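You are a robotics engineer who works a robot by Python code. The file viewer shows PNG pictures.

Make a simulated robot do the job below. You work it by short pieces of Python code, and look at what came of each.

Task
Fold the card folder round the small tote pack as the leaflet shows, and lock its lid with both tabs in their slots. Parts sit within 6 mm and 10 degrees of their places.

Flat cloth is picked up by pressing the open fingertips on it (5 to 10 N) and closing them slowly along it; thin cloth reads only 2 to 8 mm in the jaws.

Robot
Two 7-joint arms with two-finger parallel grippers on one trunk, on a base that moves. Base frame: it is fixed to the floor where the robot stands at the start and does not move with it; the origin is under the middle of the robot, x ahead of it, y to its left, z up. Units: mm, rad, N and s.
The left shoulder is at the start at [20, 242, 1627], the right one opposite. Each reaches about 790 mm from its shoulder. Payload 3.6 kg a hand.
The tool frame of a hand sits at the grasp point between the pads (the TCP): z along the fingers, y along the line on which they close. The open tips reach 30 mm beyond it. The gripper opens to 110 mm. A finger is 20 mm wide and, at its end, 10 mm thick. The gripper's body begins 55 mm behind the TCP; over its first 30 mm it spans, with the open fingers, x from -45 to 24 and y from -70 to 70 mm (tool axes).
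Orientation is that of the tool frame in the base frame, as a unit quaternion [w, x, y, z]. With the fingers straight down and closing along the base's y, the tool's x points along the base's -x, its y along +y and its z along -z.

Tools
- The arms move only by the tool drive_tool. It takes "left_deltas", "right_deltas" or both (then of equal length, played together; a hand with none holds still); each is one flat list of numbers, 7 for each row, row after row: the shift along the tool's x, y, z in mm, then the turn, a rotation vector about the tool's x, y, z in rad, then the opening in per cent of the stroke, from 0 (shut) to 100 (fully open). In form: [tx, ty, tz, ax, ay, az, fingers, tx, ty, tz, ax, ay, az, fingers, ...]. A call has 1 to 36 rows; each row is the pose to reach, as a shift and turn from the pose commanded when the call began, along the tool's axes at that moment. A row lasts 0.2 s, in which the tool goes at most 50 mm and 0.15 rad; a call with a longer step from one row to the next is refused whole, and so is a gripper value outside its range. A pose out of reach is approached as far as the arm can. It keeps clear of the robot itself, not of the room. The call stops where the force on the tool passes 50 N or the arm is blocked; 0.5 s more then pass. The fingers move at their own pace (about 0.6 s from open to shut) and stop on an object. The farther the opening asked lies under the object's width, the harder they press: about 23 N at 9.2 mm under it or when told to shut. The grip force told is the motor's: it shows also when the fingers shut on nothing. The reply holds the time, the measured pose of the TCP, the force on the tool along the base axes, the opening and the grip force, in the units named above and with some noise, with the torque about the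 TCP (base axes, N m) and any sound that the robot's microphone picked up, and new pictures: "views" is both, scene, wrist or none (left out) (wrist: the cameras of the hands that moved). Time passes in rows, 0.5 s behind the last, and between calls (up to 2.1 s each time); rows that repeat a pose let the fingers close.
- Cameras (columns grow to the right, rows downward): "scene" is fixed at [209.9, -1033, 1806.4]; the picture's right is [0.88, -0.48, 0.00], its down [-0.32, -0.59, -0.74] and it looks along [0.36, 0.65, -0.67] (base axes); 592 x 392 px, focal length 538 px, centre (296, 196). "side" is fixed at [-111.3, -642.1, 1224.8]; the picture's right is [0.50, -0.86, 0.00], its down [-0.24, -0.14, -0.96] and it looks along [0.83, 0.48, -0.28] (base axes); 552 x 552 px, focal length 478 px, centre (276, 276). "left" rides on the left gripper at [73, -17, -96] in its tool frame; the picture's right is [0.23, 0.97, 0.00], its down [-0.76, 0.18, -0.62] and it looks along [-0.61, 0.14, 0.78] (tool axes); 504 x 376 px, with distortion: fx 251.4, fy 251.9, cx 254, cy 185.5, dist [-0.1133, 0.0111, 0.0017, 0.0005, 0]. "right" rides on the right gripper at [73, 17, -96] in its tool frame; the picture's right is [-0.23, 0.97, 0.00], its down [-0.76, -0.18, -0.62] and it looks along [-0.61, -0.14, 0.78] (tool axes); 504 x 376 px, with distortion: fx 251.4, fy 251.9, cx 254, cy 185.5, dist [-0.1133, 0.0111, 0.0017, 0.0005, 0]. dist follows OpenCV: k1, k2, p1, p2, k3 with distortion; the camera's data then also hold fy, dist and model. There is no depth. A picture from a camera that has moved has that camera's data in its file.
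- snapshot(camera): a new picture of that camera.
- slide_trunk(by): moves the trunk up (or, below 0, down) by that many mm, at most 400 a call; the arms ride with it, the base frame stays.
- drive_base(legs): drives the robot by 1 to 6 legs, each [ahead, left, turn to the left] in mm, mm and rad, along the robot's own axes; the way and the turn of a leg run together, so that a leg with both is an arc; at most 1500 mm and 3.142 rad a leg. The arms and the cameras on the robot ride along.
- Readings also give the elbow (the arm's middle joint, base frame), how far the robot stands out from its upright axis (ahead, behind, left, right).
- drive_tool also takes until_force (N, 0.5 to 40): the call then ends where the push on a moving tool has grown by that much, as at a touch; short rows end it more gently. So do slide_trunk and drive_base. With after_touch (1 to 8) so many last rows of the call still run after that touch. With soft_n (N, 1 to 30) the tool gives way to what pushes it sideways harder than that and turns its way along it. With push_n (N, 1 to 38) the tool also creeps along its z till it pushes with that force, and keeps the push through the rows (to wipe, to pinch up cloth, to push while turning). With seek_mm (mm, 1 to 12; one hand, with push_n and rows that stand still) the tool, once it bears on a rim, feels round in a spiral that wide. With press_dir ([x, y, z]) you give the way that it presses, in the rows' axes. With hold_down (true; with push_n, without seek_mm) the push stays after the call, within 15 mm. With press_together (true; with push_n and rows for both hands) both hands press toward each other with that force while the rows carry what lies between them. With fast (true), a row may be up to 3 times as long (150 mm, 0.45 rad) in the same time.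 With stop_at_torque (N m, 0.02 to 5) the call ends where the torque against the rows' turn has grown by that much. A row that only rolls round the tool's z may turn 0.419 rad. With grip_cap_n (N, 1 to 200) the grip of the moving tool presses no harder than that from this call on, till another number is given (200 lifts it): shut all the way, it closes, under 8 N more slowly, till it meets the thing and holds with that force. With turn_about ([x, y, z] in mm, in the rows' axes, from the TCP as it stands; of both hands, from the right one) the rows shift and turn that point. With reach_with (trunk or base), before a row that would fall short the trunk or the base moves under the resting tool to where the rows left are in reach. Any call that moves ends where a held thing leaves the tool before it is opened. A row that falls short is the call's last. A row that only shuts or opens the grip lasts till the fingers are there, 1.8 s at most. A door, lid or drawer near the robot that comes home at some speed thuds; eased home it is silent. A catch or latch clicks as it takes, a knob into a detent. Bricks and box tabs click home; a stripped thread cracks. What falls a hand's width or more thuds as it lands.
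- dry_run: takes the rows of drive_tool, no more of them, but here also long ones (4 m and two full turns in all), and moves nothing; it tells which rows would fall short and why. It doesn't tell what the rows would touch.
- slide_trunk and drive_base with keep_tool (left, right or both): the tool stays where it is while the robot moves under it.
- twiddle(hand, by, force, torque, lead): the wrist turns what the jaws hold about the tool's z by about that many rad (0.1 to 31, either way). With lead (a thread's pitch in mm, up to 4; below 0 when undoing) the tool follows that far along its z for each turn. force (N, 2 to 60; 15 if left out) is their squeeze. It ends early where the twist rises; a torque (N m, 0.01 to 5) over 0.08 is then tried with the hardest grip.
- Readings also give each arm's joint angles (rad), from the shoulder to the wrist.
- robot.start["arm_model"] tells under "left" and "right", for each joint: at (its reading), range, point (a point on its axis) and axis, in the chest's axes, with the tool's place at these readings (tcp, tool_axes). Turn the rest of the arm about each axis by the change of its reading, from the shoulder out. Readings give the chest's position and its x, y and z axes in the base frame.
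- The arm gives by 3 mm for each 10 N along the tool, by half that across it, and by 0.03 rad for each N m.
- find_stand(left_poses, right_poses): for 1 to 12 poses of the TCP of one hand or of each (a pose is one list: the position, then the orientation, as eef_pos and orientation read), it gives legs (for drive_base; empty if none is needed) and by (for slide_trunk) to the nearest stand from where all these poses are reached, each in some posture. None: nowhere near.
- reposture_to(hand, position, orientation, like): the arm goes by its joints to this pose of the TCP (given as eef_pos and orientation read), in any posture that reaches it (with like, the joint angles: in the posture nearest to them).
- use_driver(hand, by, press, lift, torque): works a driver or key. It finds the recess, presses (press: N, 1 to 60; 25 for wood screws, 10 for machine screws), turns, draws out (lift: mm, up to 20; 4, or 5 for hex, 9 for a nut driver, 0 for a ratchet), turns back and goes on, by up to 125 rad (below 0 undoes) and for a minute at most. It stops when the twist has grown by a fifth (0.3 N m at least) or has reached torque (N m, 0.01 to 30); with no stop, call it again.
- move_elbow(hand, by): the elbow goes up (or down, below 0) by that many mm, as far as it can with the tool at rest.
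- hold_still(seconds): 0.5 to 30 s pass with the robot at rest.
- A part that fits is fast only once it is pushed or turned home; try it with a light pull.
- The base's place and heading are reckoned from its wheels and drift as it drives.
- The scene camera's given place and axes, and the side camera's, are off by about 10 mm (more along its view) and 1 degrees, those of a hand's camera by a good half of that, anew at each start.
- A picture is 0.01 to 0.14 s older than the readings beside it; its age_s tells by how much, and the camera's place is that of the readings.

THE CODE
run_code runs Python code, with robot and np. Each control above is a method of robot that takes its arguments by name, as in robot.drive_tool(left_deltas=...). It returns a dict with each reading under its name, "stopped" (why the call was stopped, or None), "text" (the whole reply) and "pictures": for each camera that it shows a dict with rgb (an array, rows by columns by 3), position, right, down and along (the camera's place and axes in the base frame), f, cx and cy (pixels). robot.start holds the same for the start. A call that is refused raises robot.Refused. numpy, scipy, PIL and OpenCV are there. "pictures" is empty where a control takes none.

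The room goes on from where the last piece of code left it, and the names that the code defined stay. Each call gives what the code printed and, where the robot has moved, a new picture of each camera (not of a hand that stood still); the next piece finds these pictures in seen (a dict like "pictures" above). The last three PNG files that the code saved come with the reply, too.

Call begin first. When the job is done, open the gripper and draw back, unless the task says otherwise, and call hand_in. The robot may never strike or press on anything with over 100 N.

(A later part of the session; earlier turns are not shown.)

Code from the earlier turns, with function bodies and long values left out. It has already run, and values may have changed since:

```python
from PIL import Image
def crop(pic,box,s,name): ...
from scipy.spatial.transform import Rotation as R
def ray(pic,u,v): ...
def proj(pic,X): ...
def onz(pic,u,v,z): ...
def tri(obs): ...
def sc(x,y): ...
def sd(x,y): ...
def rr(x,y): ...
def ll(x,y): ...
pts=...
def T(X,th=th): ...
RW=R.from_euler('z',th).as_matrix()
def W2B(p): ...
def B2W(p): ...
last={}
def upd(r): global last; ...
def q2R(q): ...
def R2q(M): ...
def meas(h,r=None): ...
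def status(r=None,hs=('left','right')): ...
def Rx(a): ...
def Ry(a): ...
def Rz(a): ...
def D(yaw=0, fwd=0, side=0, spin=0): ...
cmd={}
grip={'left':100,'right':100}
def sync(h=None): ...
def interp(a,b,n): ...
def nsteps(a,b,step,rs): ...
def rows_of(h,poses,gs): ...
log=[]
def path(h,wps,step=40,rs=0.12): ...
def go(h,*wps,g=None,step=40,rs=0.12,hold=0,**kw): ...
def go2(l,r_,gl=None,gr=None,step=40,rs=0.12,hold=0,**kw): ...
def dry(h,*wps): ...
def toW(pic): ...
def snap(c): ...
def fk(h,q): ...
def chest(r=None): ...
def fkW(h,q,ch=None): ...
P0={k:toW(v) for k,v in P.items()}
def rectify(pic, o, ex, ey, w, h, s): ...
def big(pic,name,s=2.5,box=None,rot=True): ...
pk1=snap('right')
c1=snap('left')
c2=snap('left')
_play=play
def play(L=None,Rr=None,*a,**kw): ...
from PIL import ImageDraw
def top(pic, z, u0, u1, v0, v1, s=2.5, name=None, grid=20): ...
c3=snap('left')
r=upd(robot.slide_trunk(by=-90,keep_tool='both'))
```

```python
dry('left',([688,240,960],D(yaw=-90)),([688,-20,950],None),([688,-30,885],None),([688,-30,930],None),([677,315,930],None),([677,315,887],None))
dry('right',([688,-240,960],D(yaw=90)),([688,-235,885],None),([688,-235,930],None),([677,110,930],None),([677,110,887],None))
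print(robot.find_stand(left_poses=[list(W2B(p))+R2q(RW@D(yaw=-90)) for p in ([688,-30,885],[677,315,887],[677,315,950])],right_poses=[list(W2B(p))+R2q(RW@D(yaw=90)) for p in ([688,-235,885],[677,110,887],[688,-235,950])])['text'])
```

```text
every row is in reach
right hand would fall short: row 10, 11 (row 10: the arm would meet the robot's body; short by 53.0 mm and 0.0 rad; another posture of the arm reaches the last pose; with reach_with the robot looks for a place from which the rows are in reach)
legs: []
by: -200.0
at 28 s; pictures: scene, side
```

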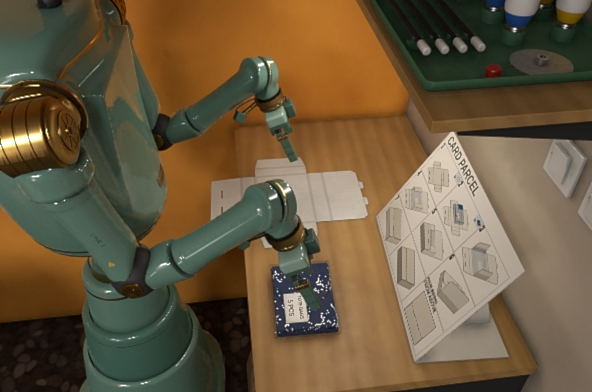

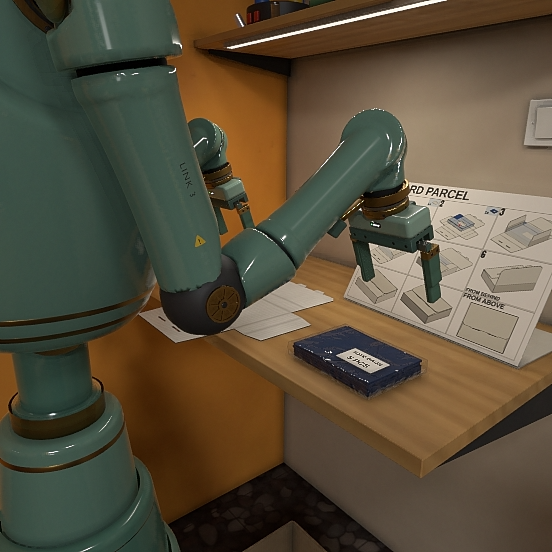

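```python
def dry2(wl,wr,step=100):
    a,b=cmd['left'],cmd['right'];L=[];Rr=[]
    for l,r_ in zip(wl,wr):
        l=(np.array(l[0],float),l[1] if l[1] is not None else a[1]);r_=(np.array(r_[0],float),r_[1] if r_[1] is not None else b[1])
        n=max(nsteps(a,l,step,.4),nsteps(b,r_,step,.4));L+=interp(a,l,n);Rr+=interp(b,r_,n);a,b=l,r_
    r=robot.dry_run(left_deltas=rows_of('left',L,[grip['left']]*len(L)),right_deltas=rows_of('right',Rr,[grip['right']]*len(L)));print(len(L),r['text'])
dry2([([688,240,960],D(yaw=-90)),([688,-20,950],None),([688,-30,885],None),([688,-30,930],None),([677,315,930],None),([677,315,887],None)],
     [([688,-240,960],D(yaw=90)),([688,-240,950],None),([688,-235,885],None),([688,-235,930],None),([677,110,930],None),([677,110,887],None)])
views=[]
def V(h):
    p=snap(h);p['tool']=meas(h,upd(robot.hold_still(seconds=.5))) if False else None;p['h']=h;views.append(p);return p
go2(([680,215,1000],D(fwd=5)),([640,-130,1000],D(fwd=5)),hold=2)
V('left');V('right')
go2(([670,330,990],D(yaw=-90)),([680,-30,990],D(yaw=90)),hold=2)
V('left');V('right')
for i,p in enumerate(views): big(p,f'v{i}.png',2,rot=False)
```

```text
15 right hand would fall short: row 14, 15 (row 14: the arm would meet the robot's body; short by 53.0 mm and 0.0 rad; another posture of the arm reaches the last pose; with reach_with the robot looks for a place from which the rows are in reach)
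left p [680.6 216.8 999.9] z [0.08, 0.0, -1.0] y [-0.0, 1.0, 0.0] F [-0.9 -1.   0.3] g 110.4 0.1 elb [ 466.  422. 1140.]
right p [ 639.7 -129.4  999.5] z [0.09, 0.0, -1.0] y [0.0, 1.0, 0.0] F [0.3 0.1 0.1] g 109.8 0.0 elb [ 377. -210. 1060.]
  > left joints allow a turn about the tool's z of: [4.538, -1.396]
  > right joints allow a turn about the tool's z of: [0.524, -6.109]
left p [670.8 331.  989.8] z [-0.0, -0.0, -1.0] y [1.0, 0.0, -0.0] F [ 0.1 -0.8 -0.2] g 110.4 0.1 elb [ 426.  484. 1168.]
right p [680.2 -30.5 988.1] z [0.0, 0.0, -1.0] y [-1.0, 0.0, -0.0] F [0.2 0.1 1.9] g 109.8 0.1 elb [ 458. -204. 1098.]
  > left joints allow a turn about the tool's z of: [2.793, -3.142]
  > right joints allow a turn about the tool's z of: [1.222, -4.538]
at 34 s; pictures: scene, right, left, side, v1.png, v2.png, v3.png
```

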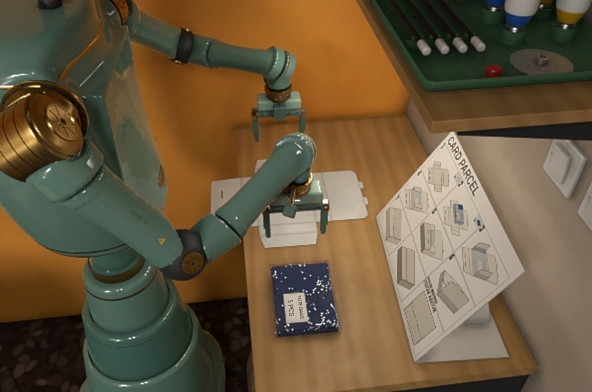

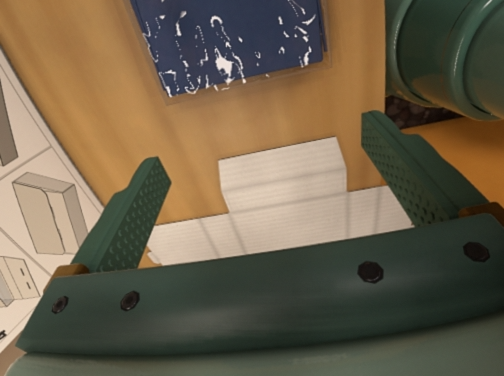

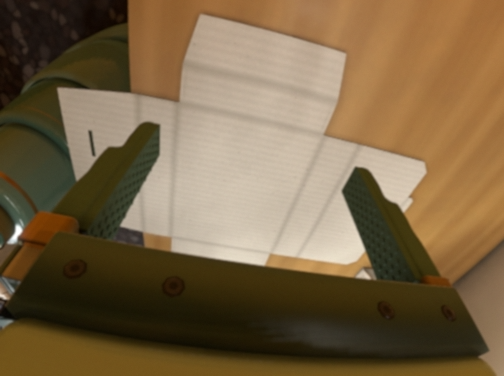

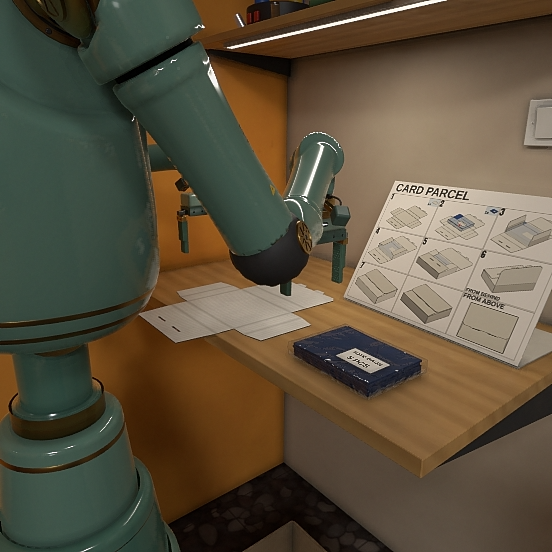

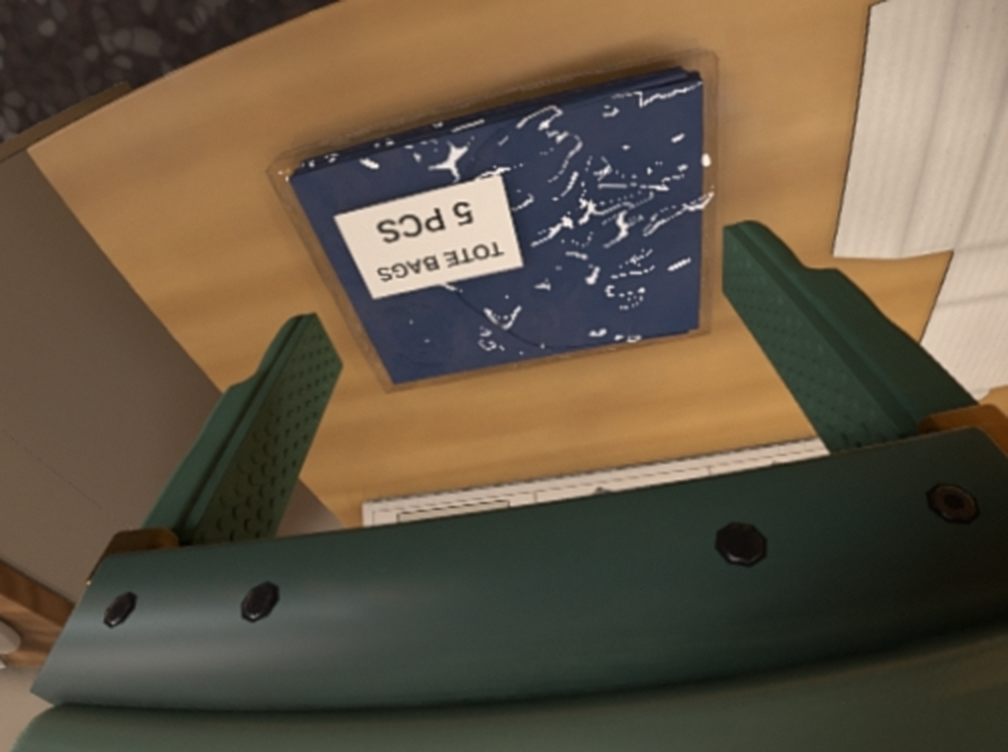

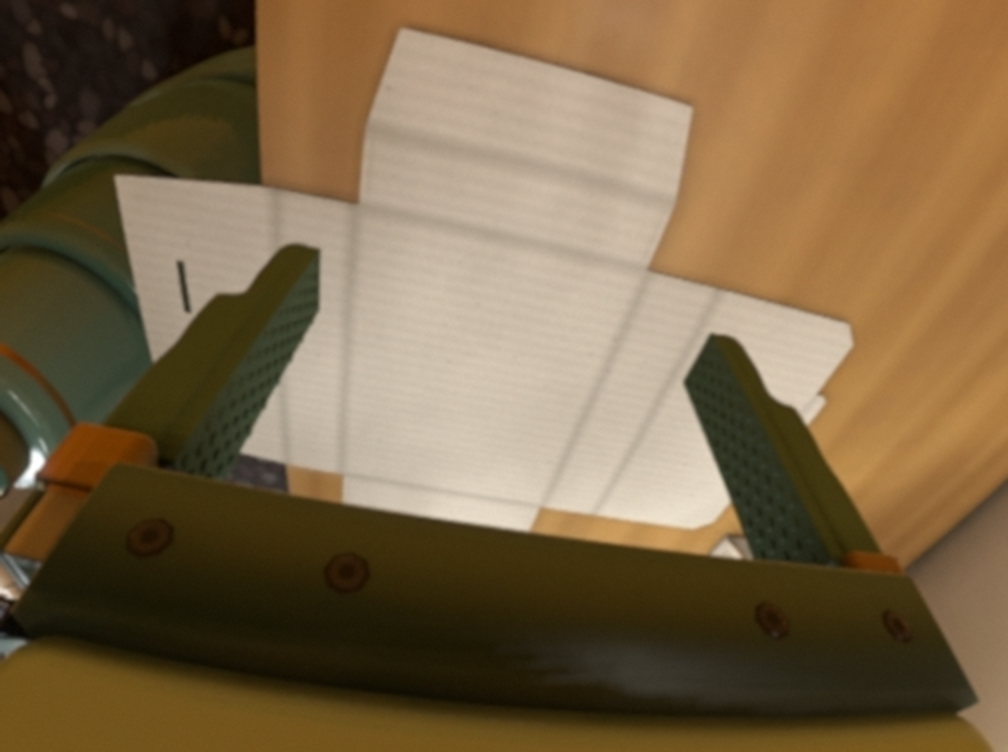

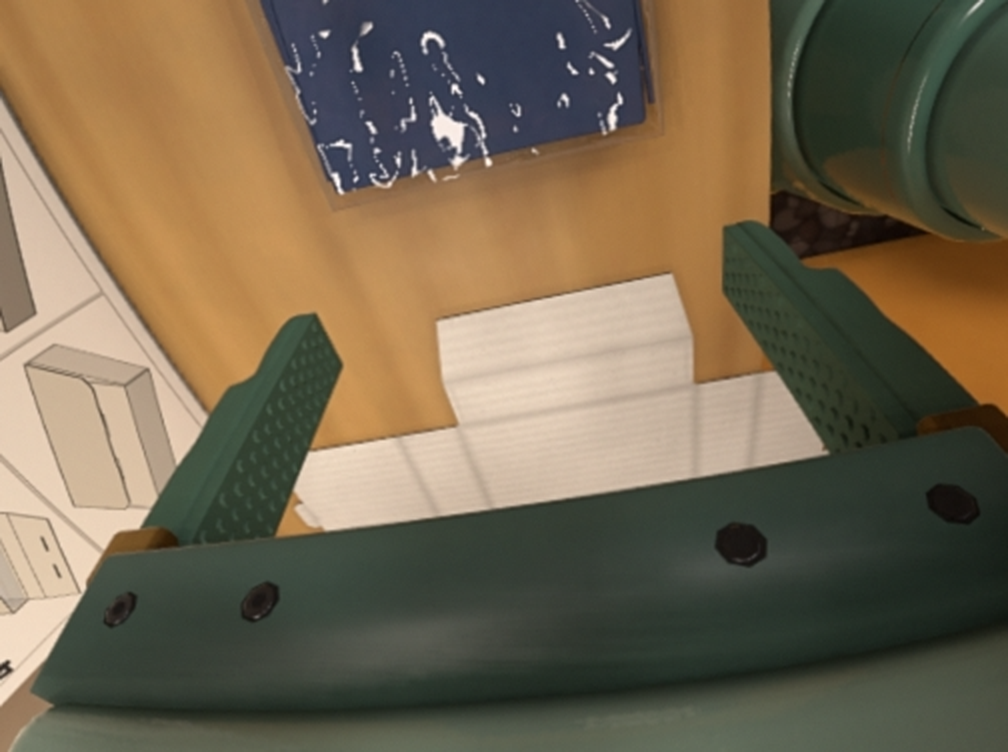

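```python
def touch(h,d,dist,f=3,step=1.5,**kw):
    p,M=cmd[h];d=np.array(d,float);d/=np.linalg.norm(d)
    r=go(h,p+d*dist,step=max(step,dist/36+1e-3),until_force=f,**kw);return r
def still(t=.6):
    r=upd(robot.hold_still(seconds=t));status(r);return r
go2(([670,260,915],D(yaw=-90)),([680,0,915],D(yaw=90)),gl=0,gr=0,hold=2)
go2([670,260,893],[680,0,893],hold=1)
touch('right',[0,0,-1],18,3,.8);still()
touch('left',[0,0,-1],18,3,.8);still()
print(onz(c3,499,143,853),onz(c3,425,232,853))
```

```text
left p [667.  260.8 917. ] z [-0.0, 0.0, -1.0] y [1.0, 0.01, -0.0] F [-0.4 -0.3 -0.6] g 0.0 18.0 elb [ 436.  429. 1124.]
right p [677.8   0.6 912.3] z [0.0, 0.01, -1.0] y [-1.0, -0.0, -0.0] F [-0.5  0.6 -0.4] g 0.1 16.9 elb [ 430. -147. 1085.]
  > left joints allow a turn about the tool's z of: [2.793, -3.665]
  > right joints allow a turn about the tool's z of: [0.175, -4.538]
left p [669.9 261.3 892.7] z [-0.0, 0.0, -1.0] y [1.0, 0.0, -0.0] F [-0.1 -0.3 -0.1] g 0.0 18.7 elb [ 435.  419. 1118.]
right p [676.2  -0.2 890.4] z [0.0, 0.01, -1.0] y [-1.0, -0.0, -0.0] F [-0.7 -0.9  0.6] g 0.1 17.0 elb [ 421. -140. 1085.]
  > left joints allow a turn about the tool's z of: [2.618, -3.84]
  > right joints allow a turn about the tool's z of: [0.0, -4.538]
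right p [678.    0.5 879.1] z [0.0, 0.01, -1.0] y [-1.0, -0.0, -0.0] F [-1.6  0.2  0.8] g 0.1 17.5 elb [ 419. -135. 1085.]
STOPPED stopped in row 17 (right hand): the force on the tool changed by as much as was asked; the commanded pose now lies on the row's line, as far along as the tool got
  > right joints allow a turn about the tool's z of: [0.0, -4.538]
  > stopped in row 17 (right hand): the force on the tool changed by as much as was asked; the commanded pose now lies on the row's line, as far along as the tool got
left p [669.8 261.4 892.7] z [-0.0, 0.0, -1.0] y [1.0, 0.01, -0.0] F [-0.5  0.2  0.3] g 0.0 18.0 elb [ 428.  418. 1115.]
right p [678.    0.5 879.1] z [0.0, 0.01, -1.0] y [-1.0, -0.0, -0.0] F [-0.5 -1.2  1. ] g 0.1 17.5 elb [ 419. -135. 1085.]
left p [670.1 262.7 882.8] z [-0.0, 0.0, -1.0] y [1.0, 0.01, -0.0] F [-0.6 -0.1  0.4] g 0.0 18.1 elb [ 431.  417. 1115.]
STOPPED stopped in row 16 (left hand): the force on the tool changed by as much as was asked; the commanded pose now lies on the row's line, as far along as the tool got
  > left joints allow a turn about the tool's z of: [2.618, -3.84]
  > stopped in row 16 (left hand): the force on the tool changed by as much as was asked; the commanded pose now lies on the row's line, as far along as the tool got
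left p [669.6 262.7 882.8] z [0.0, 0.0, -1.0] y [1.0, 0.01, 0.0] F [0.5 0.4 1.1] g 0.0 17.8 elb [ 433.  419. 1117.]
right p [678.1   0.4 879.1] z [0.0, 0.0, -1.0] y [-1.0, -0.0, -0.0] F [-0.5 -1.   2.6] g 0.1 17.2 elb [ 419. -135. 1085.]
[551.  572.1 853. ] [741.  576.1 853. ]
at 45 s; pictures: scene, right, left, side
```

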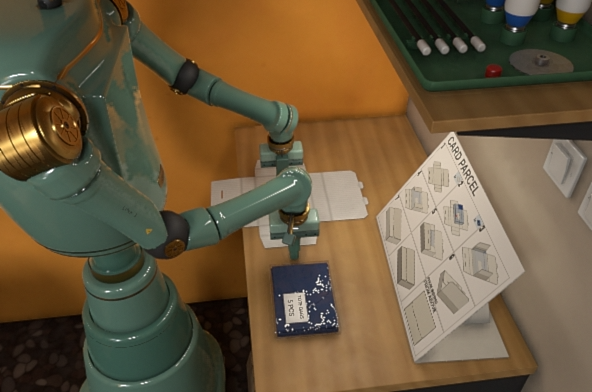

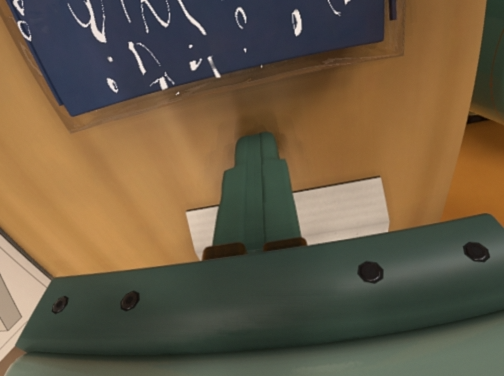

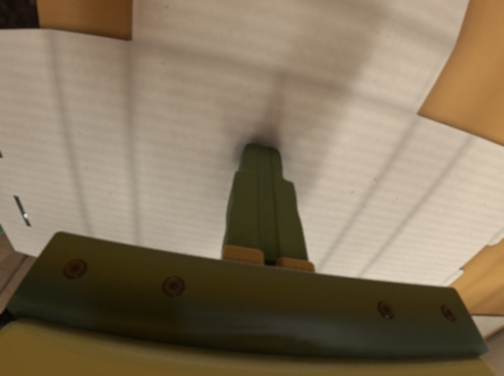

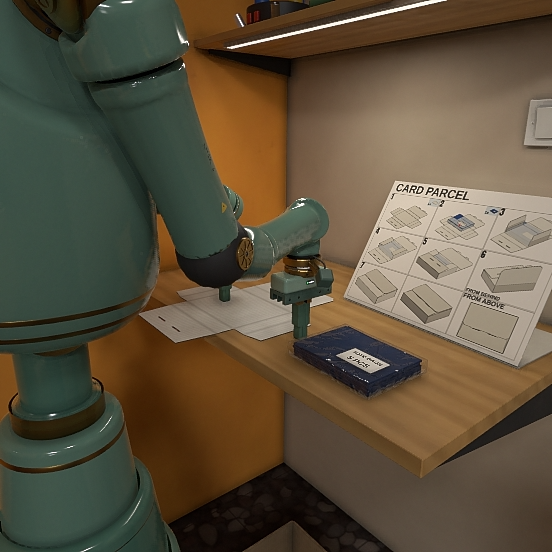

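```python
def play(L=None,Rr=None,gl=None,gr=None,views='none',quiet=False,**kw):
    n=len(L or Rr);r=None
    for s in range(0,n,36):
        a={}
        for h,ps,g in (('left',L,gl),('right',Rr,gr)):
            if ps:
                g=grip[h] if g is None else g
                gs=list(g) if hasattr(g,'__len__') else [g]*n
                a[h+'_deltas']=rows_of(h,ps[s:s+36],gs[s:s+36]);grip[h]=gs[s:s+36][-1]
        r=upd(robot.drive_tool(views=views,**a,**kw));log.append(r['text'])
        for h,ps in (('left',L),('right',Rr)):
            if ps:
                cmd[h]=ps[s:s+36][-1]
                if r['stopped'] or any(k in kw for k in('push_n','soft_n')) or (h+' hand out of reach' in r['text']): sync(h)
        if r['stopped'] or 'out of reach' in r['text']: break
    if not quiet or r['stopped']:
        status(r,[h for h,ps in (('left',L),('right',Rr)) if ps])
    for ln in r['text'].split('\n'):
        if not ln.startswith(('left_','right_','t:','trunk travel','robot x','stands out','chest ','stopped in')) and 'joints allow' not in ln: print('  >',ln)
    return r
def status(r=None,hs=('left','right')):
    r=r or last
    for h in hs:
        if h+'_eef_pos' not in r: continue
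        p,M=meas(h,r)
        print(h[0].upper(),p,'z',np.round(M[:,2],2).tolist(),'y',np.round(M[:,1],2).tolist(),'F',B2W(r[h+'_wrist_force']),'g',r[h+'_grip_width'],r[h+'_finger_force'],'elb',B2W(r[h+'_elbow']).round())
    if r.get('stopped'): print('STOPPED',r['stopped'][:75])
def settle(h=None,t=.5):
    upd(robot.hold_still(seconds=t));sync(h)
def V(h):
    upd(robot.hold_still(seconds=.5));p=snap(h);p['h']=h;p['tool']=meas(h);views.append(p);return p
views=[]
go2([670,260,892],[680,0,892],quiet=True)
go('right',([660,50,890],D(yaw=90)),quiet=True);settle()
touch('right',[0,0,-1],14,3,.6);still()
go('right',[660,50,892],[660,10,888],quiet=True);settle()
touch('right',[0,0,-1],14,3,.6);still()
go('right',[660,10,900],quiet=True)
V('right')
go2(([680,350,940],D(yaw=-90)),([680,0,960],D(yaw=90)),gl=100,gr=100,quiet=True);V('left');V('right')
go2(([620,300,950],D(yaw=-20,fwd=0)),([620,-20,960],D(yaw=30)),quiet=True);V('left');V('right')
go2(([560,230,950],D(yaw=10,fwd=10)),([740,-40,960],D(yaw=40,fwd=5)));V('left');V('right')
go2(([770,230,960],D(yaw=0,fwd=5)),([640,-130,990],D(yaw=0,fwd=5)));V('left');V('right')
print(len(views))
```

```text
R [659.1  49.1 882.9] z [0.0, 0.0, -1.0] y [-1.0, -0.0, -0.0] F [-0.5 -0.3  1.4] g 0.1 17.5 elb [ 436. -131. 1092.]
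STOPPED stopped in row 19 (right hand): the force on the tool changed by as much as
L [668.6 259.2 890.2] z [-0.0, 0.0, -1.0] y [1.0, 0.01, -0.0] F [-0.3 -0.  -0.9] g 0.0 17.9 elb [ 430.  419. 1120.]
R [659.1  49.1 882.9] z [0.0, 0.0, -1.0] y [-1.0, -0.0, -0.0] F [ 0.6 -1.2  1.9] g 0.1 17.0 elb [ 436. -131. 1092.]
R [659.9   9.6 880.3] z [0.0, 0.0, -1.0] y [-1.0, -0.0, 0.0] F [-0.8  0.2  2.1] g 0.1 17.6 elb [ 414. -147. 1083.]
STOPPED stopped in row 15 (right hand): the force on the tool changed by as much as
L [668.5 259.2 890.2] z [-0.0, 0.0, -1.0] y [1.0, 0.01, -0.0] F [0.2 0.2 0. ] g 0.0 18.0 elb [ 433.  420. 1116.]
R [659.9   9.6 880.3] z [-0.0, 0.0, -1.0] y [-1.0, -0.0, 0.0] F [-1.  -0.5  1.4] g 0.1 17.1 elb [ 414. -147. 1083.]
L [560.3 231.4 951. ] z [0.17, 0.03, -0.98] y [-0.17, 0.99, 0.0] F [0.9 0.  0.7] g 109.8 0.1 elb [ 352.  455. 1103.]
R [739.  -39.7 960.7] z [0.07, 0.06, -1.0] y [-0.64, 0.77, -0.0] F [ 0.6 -0.4 -0.4] g 109.7 0.2 elb [ 451. -138. 1104.]
L [772.6 226.8 964.3] z [0.09, 0.0, -1.0] y [0.0, 1.0, 0.0] F [ 0.4  0.7 -0.1] g 109.8 0.0 elb [ 500.  362. 1143.]
R [ 641.2 -126.8  991. ] z [0.09, 0.0, -1.0] y [0.01, 1.0, 0.0] F [0.2 0.6 0.5] g 109.7 0.0 elb [ 370. -202. 1059.]
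9
at 70 s; pictures: scene, right, left, side
```

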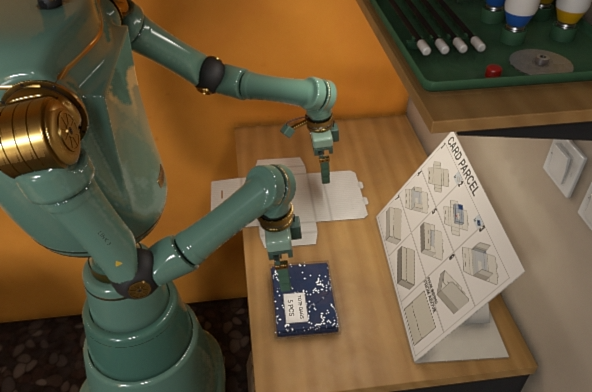

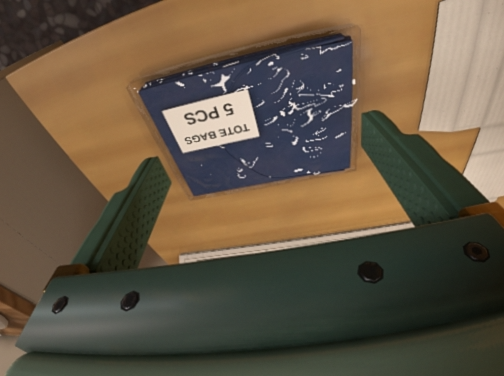

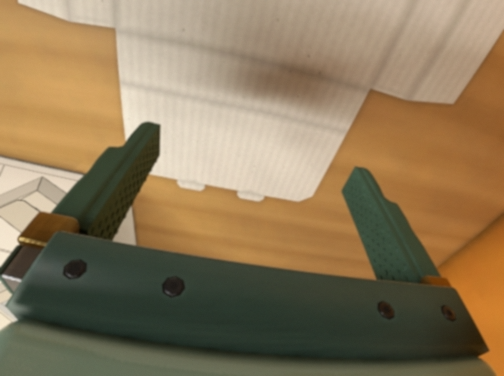

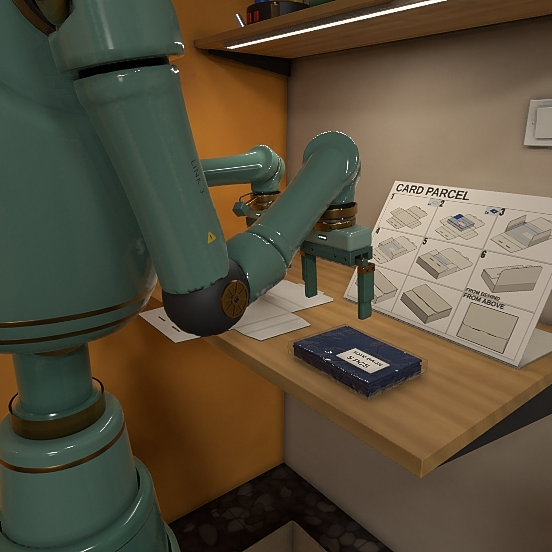

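```python
from scipy.optimize import least_squares
from scipy.ndimage import map_coordinates, gaussian_filter
# card parameters: u0,v0,yaw,a,b,sidewall,sideflap,taper, frontwall,slotflap,stap, backwall+lid, cham
x0=np.array([676,213,0,74.5,100,37,42,10,39,83,7,139,12.])
def outline(x):
    u0,v0,yw,a,b,sw,sf,tp,fw,sl,st,bl,ch=x
    E=[]
    for s in(1,-1):
        pts=[(-a-fw-sl,0),(-a-fw-sl,s*(b-st)),(-a-fw,s*b),(-a,s*b),(-a+1,s*(b+sw)),(-a+1+tp,s*(b+sw+sf)),(a-1-tp,s*(b+sw+sf)),(a-1,s*(b+sw)),(a,s*b),(a+bl-ch,s*b),(a+bl,s*(b-ch)),(a+bl,s*55)]
        for i in range(len(pts)-1):
            p,q=np.array(pts[i]),np.array(pts[i+1])
            if i==3: p=np.array([-a+1,s*b])
            if i==7: q=np.array([a-1,s*b])
            E.append((p,q,s))
    c,sn=np.cos(np.radians(yw)),np.sin(np.radians(yw));M=np.array([[c,-sn],[sn,c]])
    return [(np.r_[M@p+[u0,v0],853],np.r_[M@q+[u0,v0],853],s) for p,q,s in E]
def corr(pic,d):
    B=np.stack([pic['right'],pic['down'],pic['along']],1);q=dict(pic)
    q['position']=pic['position']+B@d[:3];B2=B@R.from_rotvec(np.radians(d[3:])).as_matrix()
    q['right'],q['down'],q['along']=B2.T;return q
allv=list(views)+[dict(P0['scene'],h='scene'),dict(P0['side'],h='side')]
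names=['left','right','scene','side']
CAL={k:np.zeros(6) for k in names}
# first guess for fixed cameras from hand-picked corners
def corners(x):
    E=outline(x);return {'slotflap L':E[0][1],'slotflap R':E[11][1],'Rflap near':E[16][0],'Rflap far':E[16][1],'Lflap near':E[5][0],'Lflap far':E[5][1],'base nL':E[2][1],'base fL':E[8][0],'base nR':E[13][1],'base fR':E[19][0]}
C=corners(x0)
for i,k in enumerate(['scene','side']):
    f=lambda d:np.r_[np.concatenate([proj(corr(P0[k],d),C[n])[0]-pts[n][i][1:] for n in C]),d[:3]/15,d[3:]/1.]
    CAL[k]=least_squares(f,np.zeros(6)).x;print(k,CAL[k])
def collect(x,rad):
    obs=[];E=outline(x)
    for vi,p in enumerate(allv):
        pc=corr(p,CAL[p['h']]);im=p['rgb'].astype(float);Bc=gaussian_filter(im[...,2],.6)
        H,Wd=Bc.shape
        for ei,(a,b,s) in enumerate(E):
            n=max(2,int(np.linalg.norm(b-a)/8));t=(b-a)/np.linalg.norm(b-a);nrm=s*np.array([-t[1],t[0],0])
            for f in np.linspace(.2,.8,n):
                X=a+(b-a)*f
                cam=X-pc['position'];z=cam@pc['along']
                if z<30 or np.hypot(cam@pc['right'],cam@pc['down'])/z>1.35: continue
                uv,ut,un=proj(pc,[X,X+t,X+nrm]);tt=(ut-uv)/np.linalg.norm(ut-uv);nn=np.array([-tt[1],tt[0]])
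                if nn@(un-uv)<0: nn=-nn
                if not(rad+4<uv[0]<Wd-rad-4 and rad+4<uv[1]<H-rad-4): continue
                ss=np.arange(-rad-3,rad+3.01,.25);Q=uv+ss[:,None]*nn
                pr=map_coordinates(Bc,[Q[:,1],Q[:,0]],order=3)
                r_=map_coordinates(im[...,0],[Q[:,1],Q[:,0]],order=1);g_=map_coordinates(im[...,1],[Q[:,1],Q[:,0]],order=1)
                if pr[0]<115 or r_[-1]<g_[-1]*1.15 or r_[-1]<90 or pr[0]-pr[-1]<35: continue
                gr=-np.gradient(pr);j=np.argmax(gr[8:-8])+8
                obs.append((vi,ei,Q[j]))
    return obs
def fit(x,obs):
    def f(z):
        x=z[:13];E=outline(x);cs=[corr(p,z[13+6*names.index(p['h']):19+6*names.index(p['h'])]) for p in allv];out=[]
        for (vi,ei,q),dc in zip(obs,dcs):
            c=cs[vi];a,b,_=E[ei];n=np.cross(a-c['position'],b-c['position']);n/=np.linalg.norm(n)
            out.append(c['f']*(n@(c['right']*dc[0]+c['down']*dc[1]+c['along']*dc[2])))
        pri=[np.r_[z[13+6*i:16+6*i]/s,z[16+6*i:19+6*i]/r_] for i,(s,r_) in enumerate([(4,.5),(4,.5),(15,1),(15,1)])]
        return np.r_[np.array(out)/1.5,np.concatenate(pri)]
    dcs=[]
    for vi,ei,q in obs:
        p=allv[vi];d=ray(p,*q)[1];dcs.append([d@p['right'],d@p['down'],d@p['along']])
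    s=least_squares(f,np.r_[x,np.concatenate([CAL[k] for k in names])],loss='soft_l1',f_scale=.7)
    for i,k in enumerate(names): CAL[k]=s.x[13+6*i:19+6*i]
    res=s.fun[:len(obs)]*1.5
    print([ (allv[v]['h'][0],sum(o[0]==v for o in obs),round(float(np.sqrt(np.mean([r*r for r,o in zip(res,obs) if o[0]==v] or [0]))),2)) for v in range(len(allv))])
    return s.x[:13]
xc=x0
for rad in(9,4):
    xc=fit(xc,collect(xc,rad));print(xc);print({k:np.round(v,2).tolist() for k,v in CAL.items()})
```

```text
scene [ -0.9  -0.  -13.    0.9   0.1   0.2]
side [ -5.9  -0.7 -14.9  -0.9   0.4  -0.1]
[('r', 26, 0.44), ('l', 25, 0.51), ('r', 44, 0.56), ('l', 62, 1.23), ('r', 41, 0.45), ('l', 78, 0.35), ('r', 39, 0.92), ('l', 48, 0.34), ('r', 27, 0.31), ('s', 151, 0.15), ('s', 103, 0.15)]
[671.7 210.6   0.   73.4  98.8  35.8  42.   10.3  38.9  82.3   7.1 136.7  12.6]
{'left': [-0.66, -3.31, 2.02, 0.67, -0.24, -0.36], 'right': [-2.65, 1.5, 5.78, 0.55, 0.11, 0.21], 'scene': [-2.86, -0.21, 0.78, 0.8, 0.0, 0.1], 'side': [-7.04, -0.58, -6.51, -0.98, 0.38, -0.07]}
[('r', 45, 0.37), ('l', 39, 0.38), ('r', 45, 0.61), ('l', 62, 0.97), ('r', 40, 0.4), ('l', 78, 0.32), ('r', 37, 0.22), ('l', 49, 0.34), ('r', 33, 0.3), ('s', 156, 0.15), ('s', 126, 0.14)]
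[671.6 210.5  -0.   73.4  98.8  35.4  42.4  10.2  40.4  80.7   7.5 136.8  12.4]
{'left': [-0.78, -3.5, 1.88, 0.64, -0.25, -0.32], 'right': [-2.58, 1.19, 6.01, 0.5, 0.09, 0.22], 'scene': [-3.94, 0.04, 0.69, 0.81, 0.04, 0.11], 'side': [-8.45, -1.12, -7.76, -1.01, 0.47, -0.06]}
at 70 s; pictures: none, as the robot has not moved
```

```python
def snap(c):
    r=robot.snapshot(camera=c);p=corr(toW(r['pictures'][c]),CAL[c]);p['h']=c;return p
def see(c):
    p=corr(toW(seen[c]),CAL[c]);p['h']=c;return p
cv=[corr(p,CAL[p['h']]) for p in views]
def draw(pic,segs,s=3,box=None,name=None,rot=False,col=(255,0,0)):
    box=box or (0,0,pic['rgb'].shape[1],pic['rgb'].shape[0])
    im=Image.fromarray(pic['rgb']).crop(box);im=im.resize((int(im.width*s),int(im.height*s)),Image.LANCZOS);d=ImageDraw.Draw(im)
    for a,b in segs:
        q=(proj(pic,np.linspace(a,b,8))+.5-box[:2])*s;d.line([tuple(v) for v in q],fill=col,width=1)
    if rot: im=im.rotate(180)
    if name: im.save(name)
    return im
def fingersegs(tool,g):
    p,M=tool;S=[]
    for s in(1,-1):
        c=[p+M@[x,s*y,z] for x,y,z in[(10,g/2,0),(10,g/2,30),(-10,g/2,30),(-10,g/2,0),(10,g/2+10,30),(10,g/2+10,0)]]
        S+=[(c[0],c[1]),(c[1],c[2]),(c[2],c[3]),(c[1],c[4]),(c[4],c[5])]
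    return S
a=draw(cv[7],fingersegs(cv[7]['tool'],110),3,(60,80,440,240));b=draw(cv[8],fingersegs(cv[8]['tool'],110),3,(60,80,440,240))
def vstack(ims,name):
    w=max(i.width for i in ims);o=Image.new('RGB',(w,sum(i.height for i in ims)));y=0
    for i in ims: o.paste(i,(0,y));y+=i.height
    o.save(name)
def hstack(ims,name=None):
    h=max(i.height for i in ims);o=Image.new('RGB',(sum(i.width for i in ims),h));x=0
    for i in ims: o.paste(i,(x,0));x+=i.width
    if name:o.save(name)
    return o
vstack([a,b],'a.png')
vstack([top(cv[5],853,465,620,100,320,4,grid=10),top(cv[7],853,730,900,100,320,4,grid=10)],'b.png')
big(cv[8],'c.png',4.5,(110,0,400,220),rot=False)
```

```text
at 70 s; pictures: a.png, b.png, c.png
```

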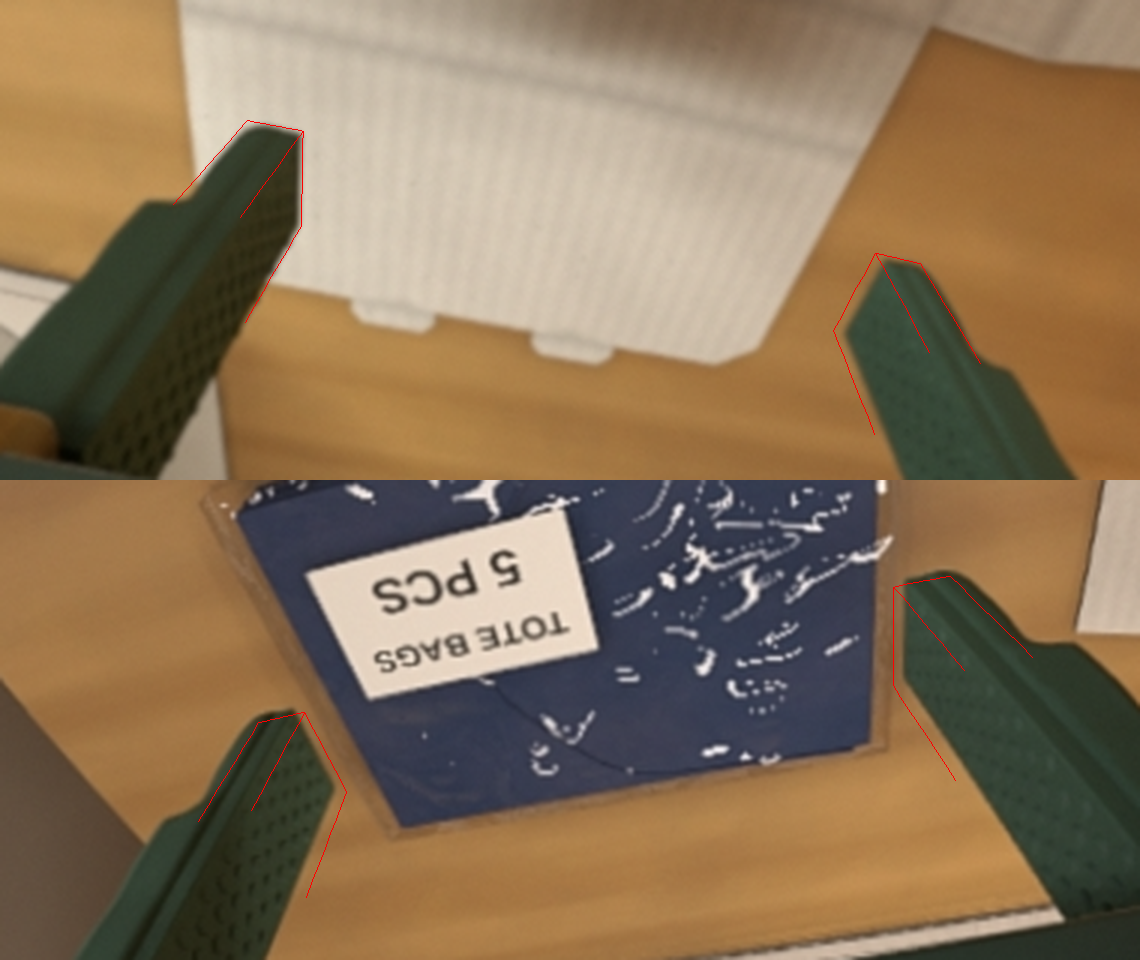

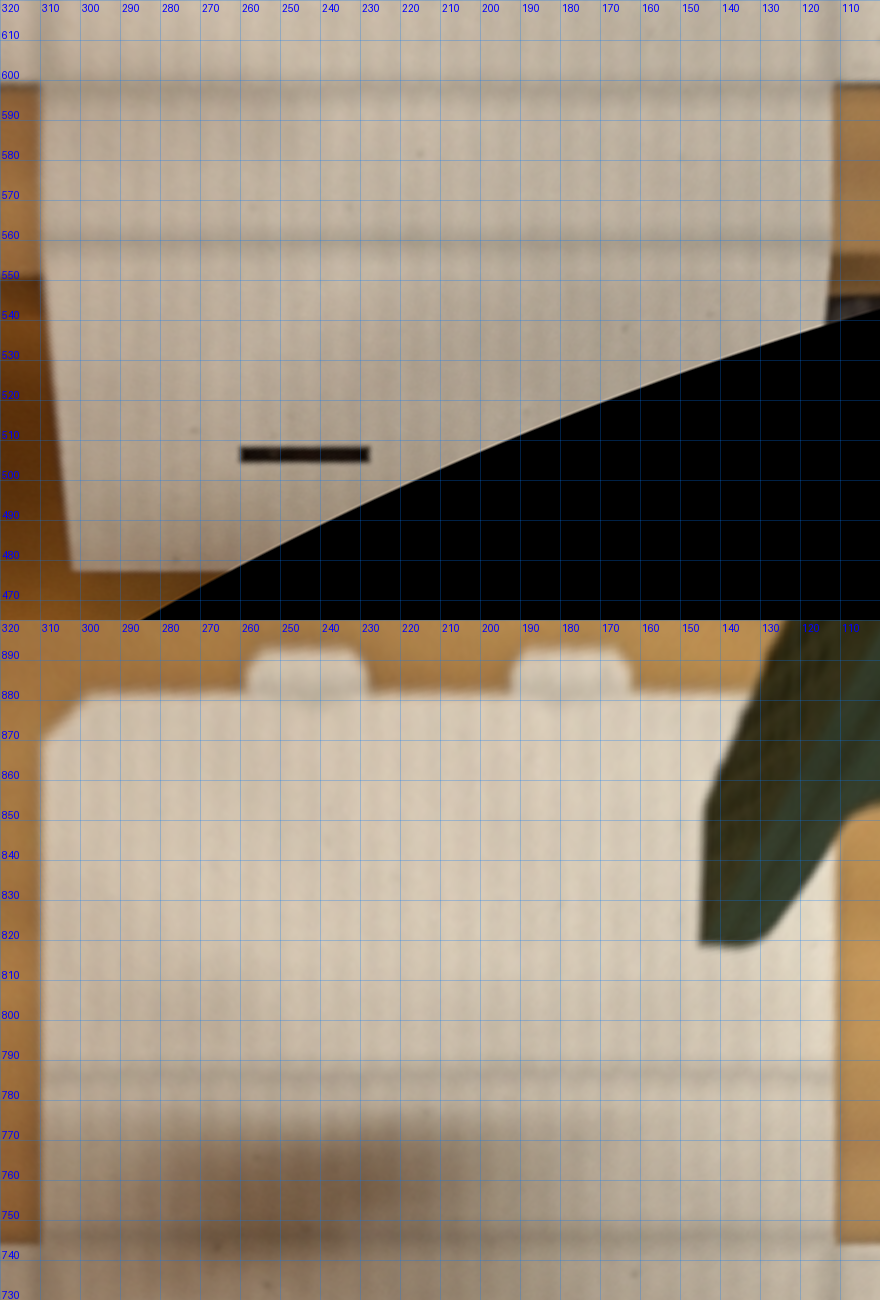

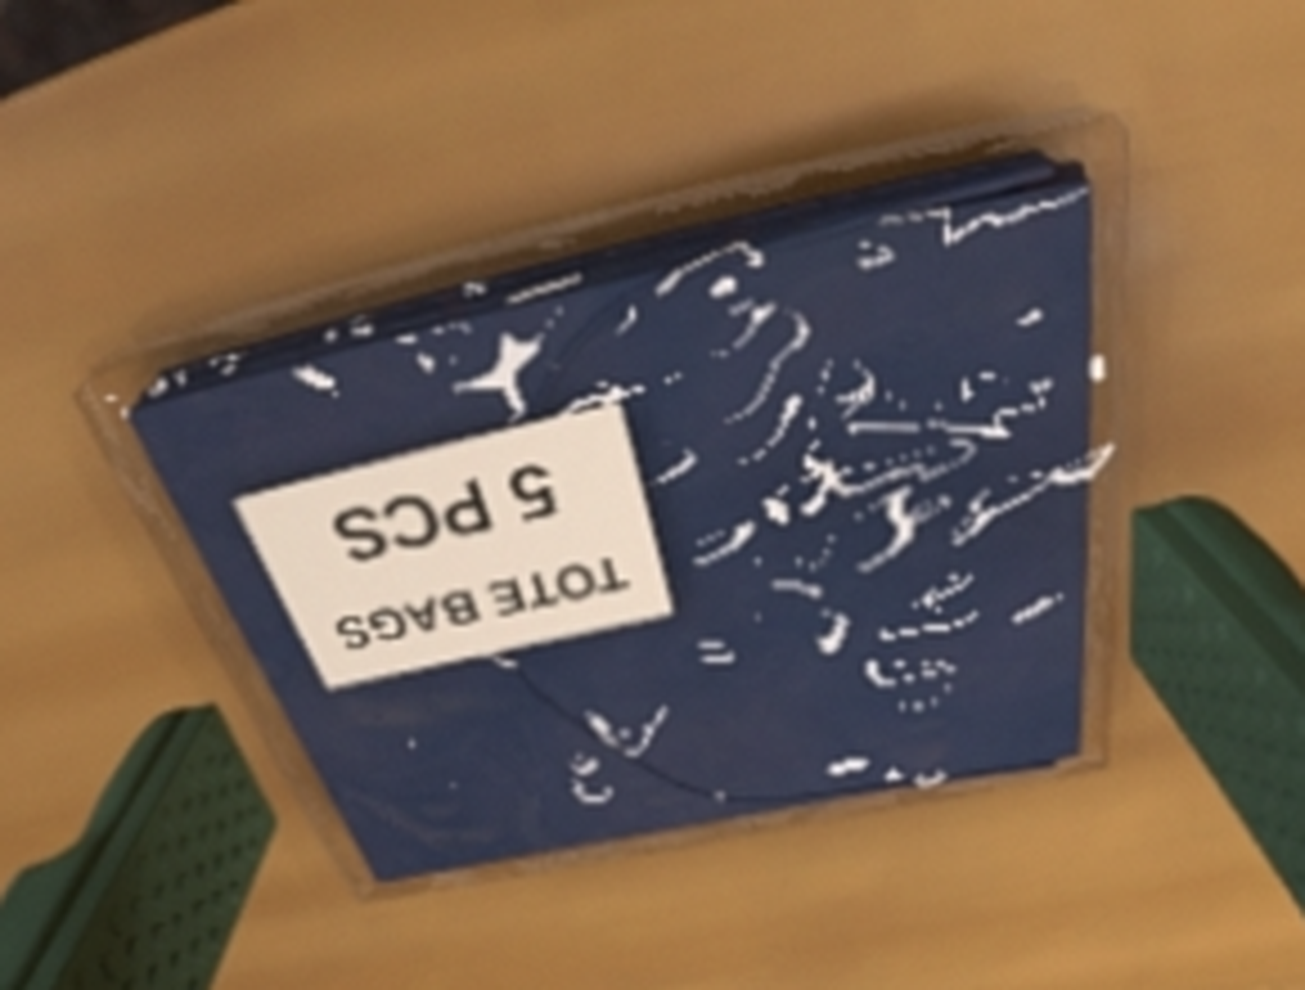

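```python
go2(([690,200,960],D(yaw=-90)),([682,-135,930],D(yaw=90)),gr=60,gl=60,quiet=True);settle()
touch('right',[0,0,-1],30,3,1.0);still()
zt=meas('right')[0][2]-30;print('pack top',zt)
go('right',[682,-135,940],[682,-245,960],quiet=True);settle()
pa=snap('right')
hstack([top(cv[8],zt,595,775,-245,-25,3.5,grid=10),top(pa,zt,595,775,-245,-25,3.5,grid=10)],'a.png')
```

```text
R [ 681.7 -135.4  907.1] z [0.0, 0.0, -1.0] y [-1.0, 0.01, -0.0] F [ 0.5 -0.4  1.7] g 66.0 0.0 elb [ 406. -214. 1071.]
STOPPED stopped in row 25 (right hand): the force on the tool changed by as much as
L [689.5 200.7 961.1] z [0.0, 0.0, -1.0] y [1.0, -0.0, 0.0] F [-0.2 -0.1 -0.2] g 65.7 0.0 elb [ 478.  396. 1141.]
R [ 681.7 -135.4  907.1] z [0.0, 0.0, -1.0] y [-1.0, 0.01, -0.0] F [0.5 0.  1. ] g 66.0 0.0 elb [ 406. -214. 1071.]
pack top 877.1
at 81 s; pictures: scene, right, left, side, a.png
```

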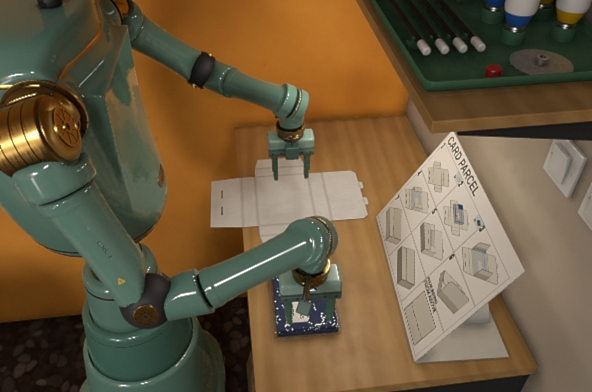

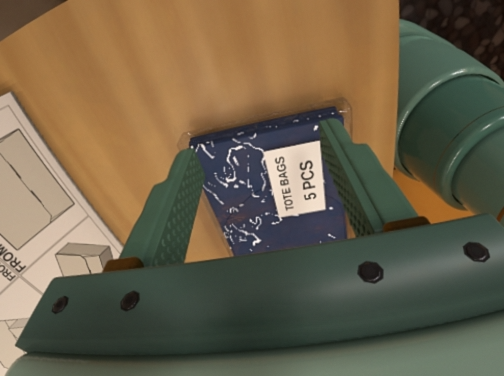

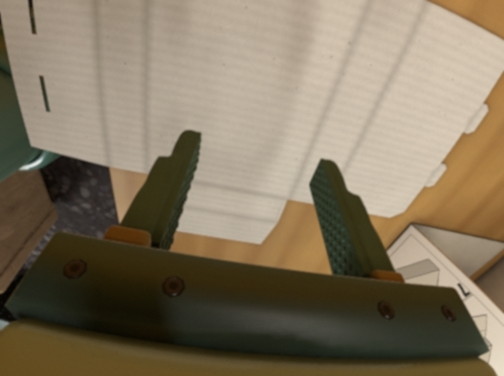

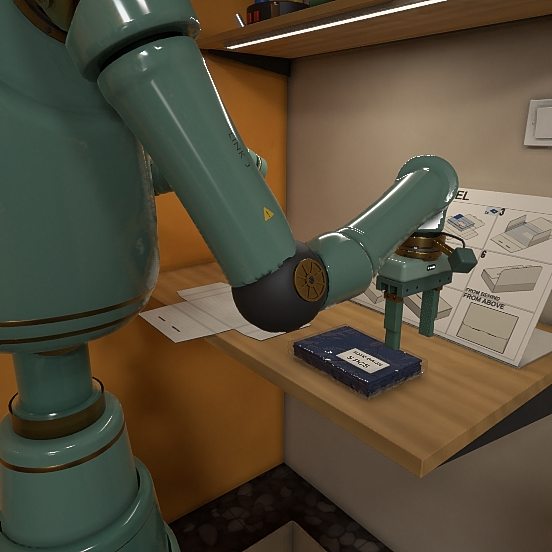

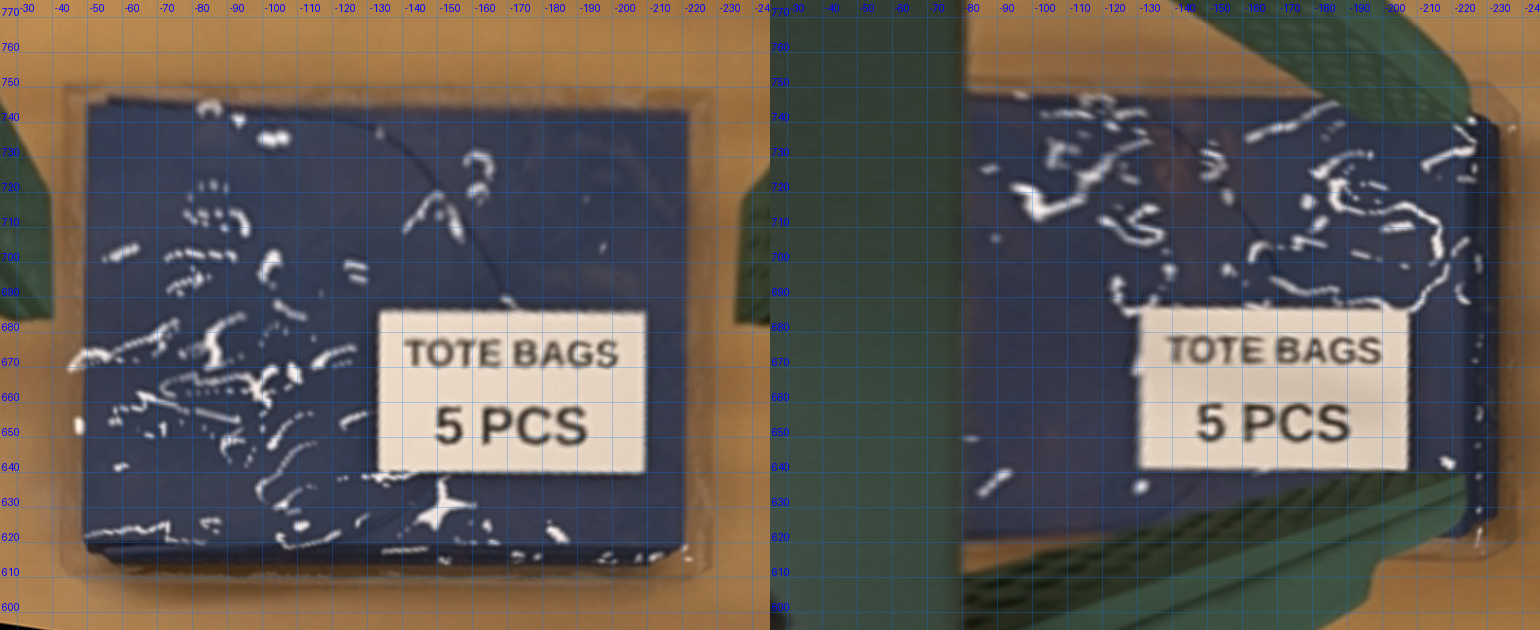

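```python
def fine2(l,r_,n=2,tol=.7,**kw):
    for i in range(n):
        settle()
        e=max(np.linalg.norm(cmd['left'][0]-l[0]),np.linalg.norm(cmd['right'][0]-r_[0]))
        if e<tol: break
        go2(l,r_,quiet=True,**kw)
    settle();status()
def fine(h,w,n=2,tol=.7,**kw):
    for i in range(n):
        settle(h)
        if np.linalg.norm(cmd[h][0]-w[0])<tol and R.from_matrix(cmd[h][1].T@w[1]).magnitude()<.01: break
        go(h,w,quiet=True,**kw)
    status(hs=[h])
DL,DR=D(yaw=-90),D(yaw=90)
go2(([682,-22,930],DL),([682,-249,930],DR),gl=60,gr=60,step=30)
fine2((np.array([682,-24,915.]),DL),(np.array([682,-247,915.]),DR))
```

```text
L [680.6 -21.9 932.8] z [-0.0, -0.01, -1.0] y [1.0, -0.0, -0.0] F [-0.1  0.2  0.2] g 65.7 0.0 elb [ 510.  212. 1155.]
R [ 682.5 -250.9  929.9] z [-0.0, -0.0, -1.0] y [-1.0, -0.0, 0.0] F [-0.2  0.6 -0.5] g 66.0 0.1 elb [ 395. -261. 1074.]
L [683.5 -23.9 912.9] z [-0.0, 0.01, -1.0] y [1.0, -0.0, -0.0] F [-0.8 -0.4 -0.1] g 65.7 0.0 elb [ 508.  201. 1157.]
R [ 682.7 -247.6  914.3] z [-0.0, -0.0, -1.0] y [-1.0, -0.0, 0.0] F [-0.5  0.1  0.3] g 66.0 0.1 elb [ 395. -251. 1070.]
at 86 s; pictures: scene, right, left, side
```

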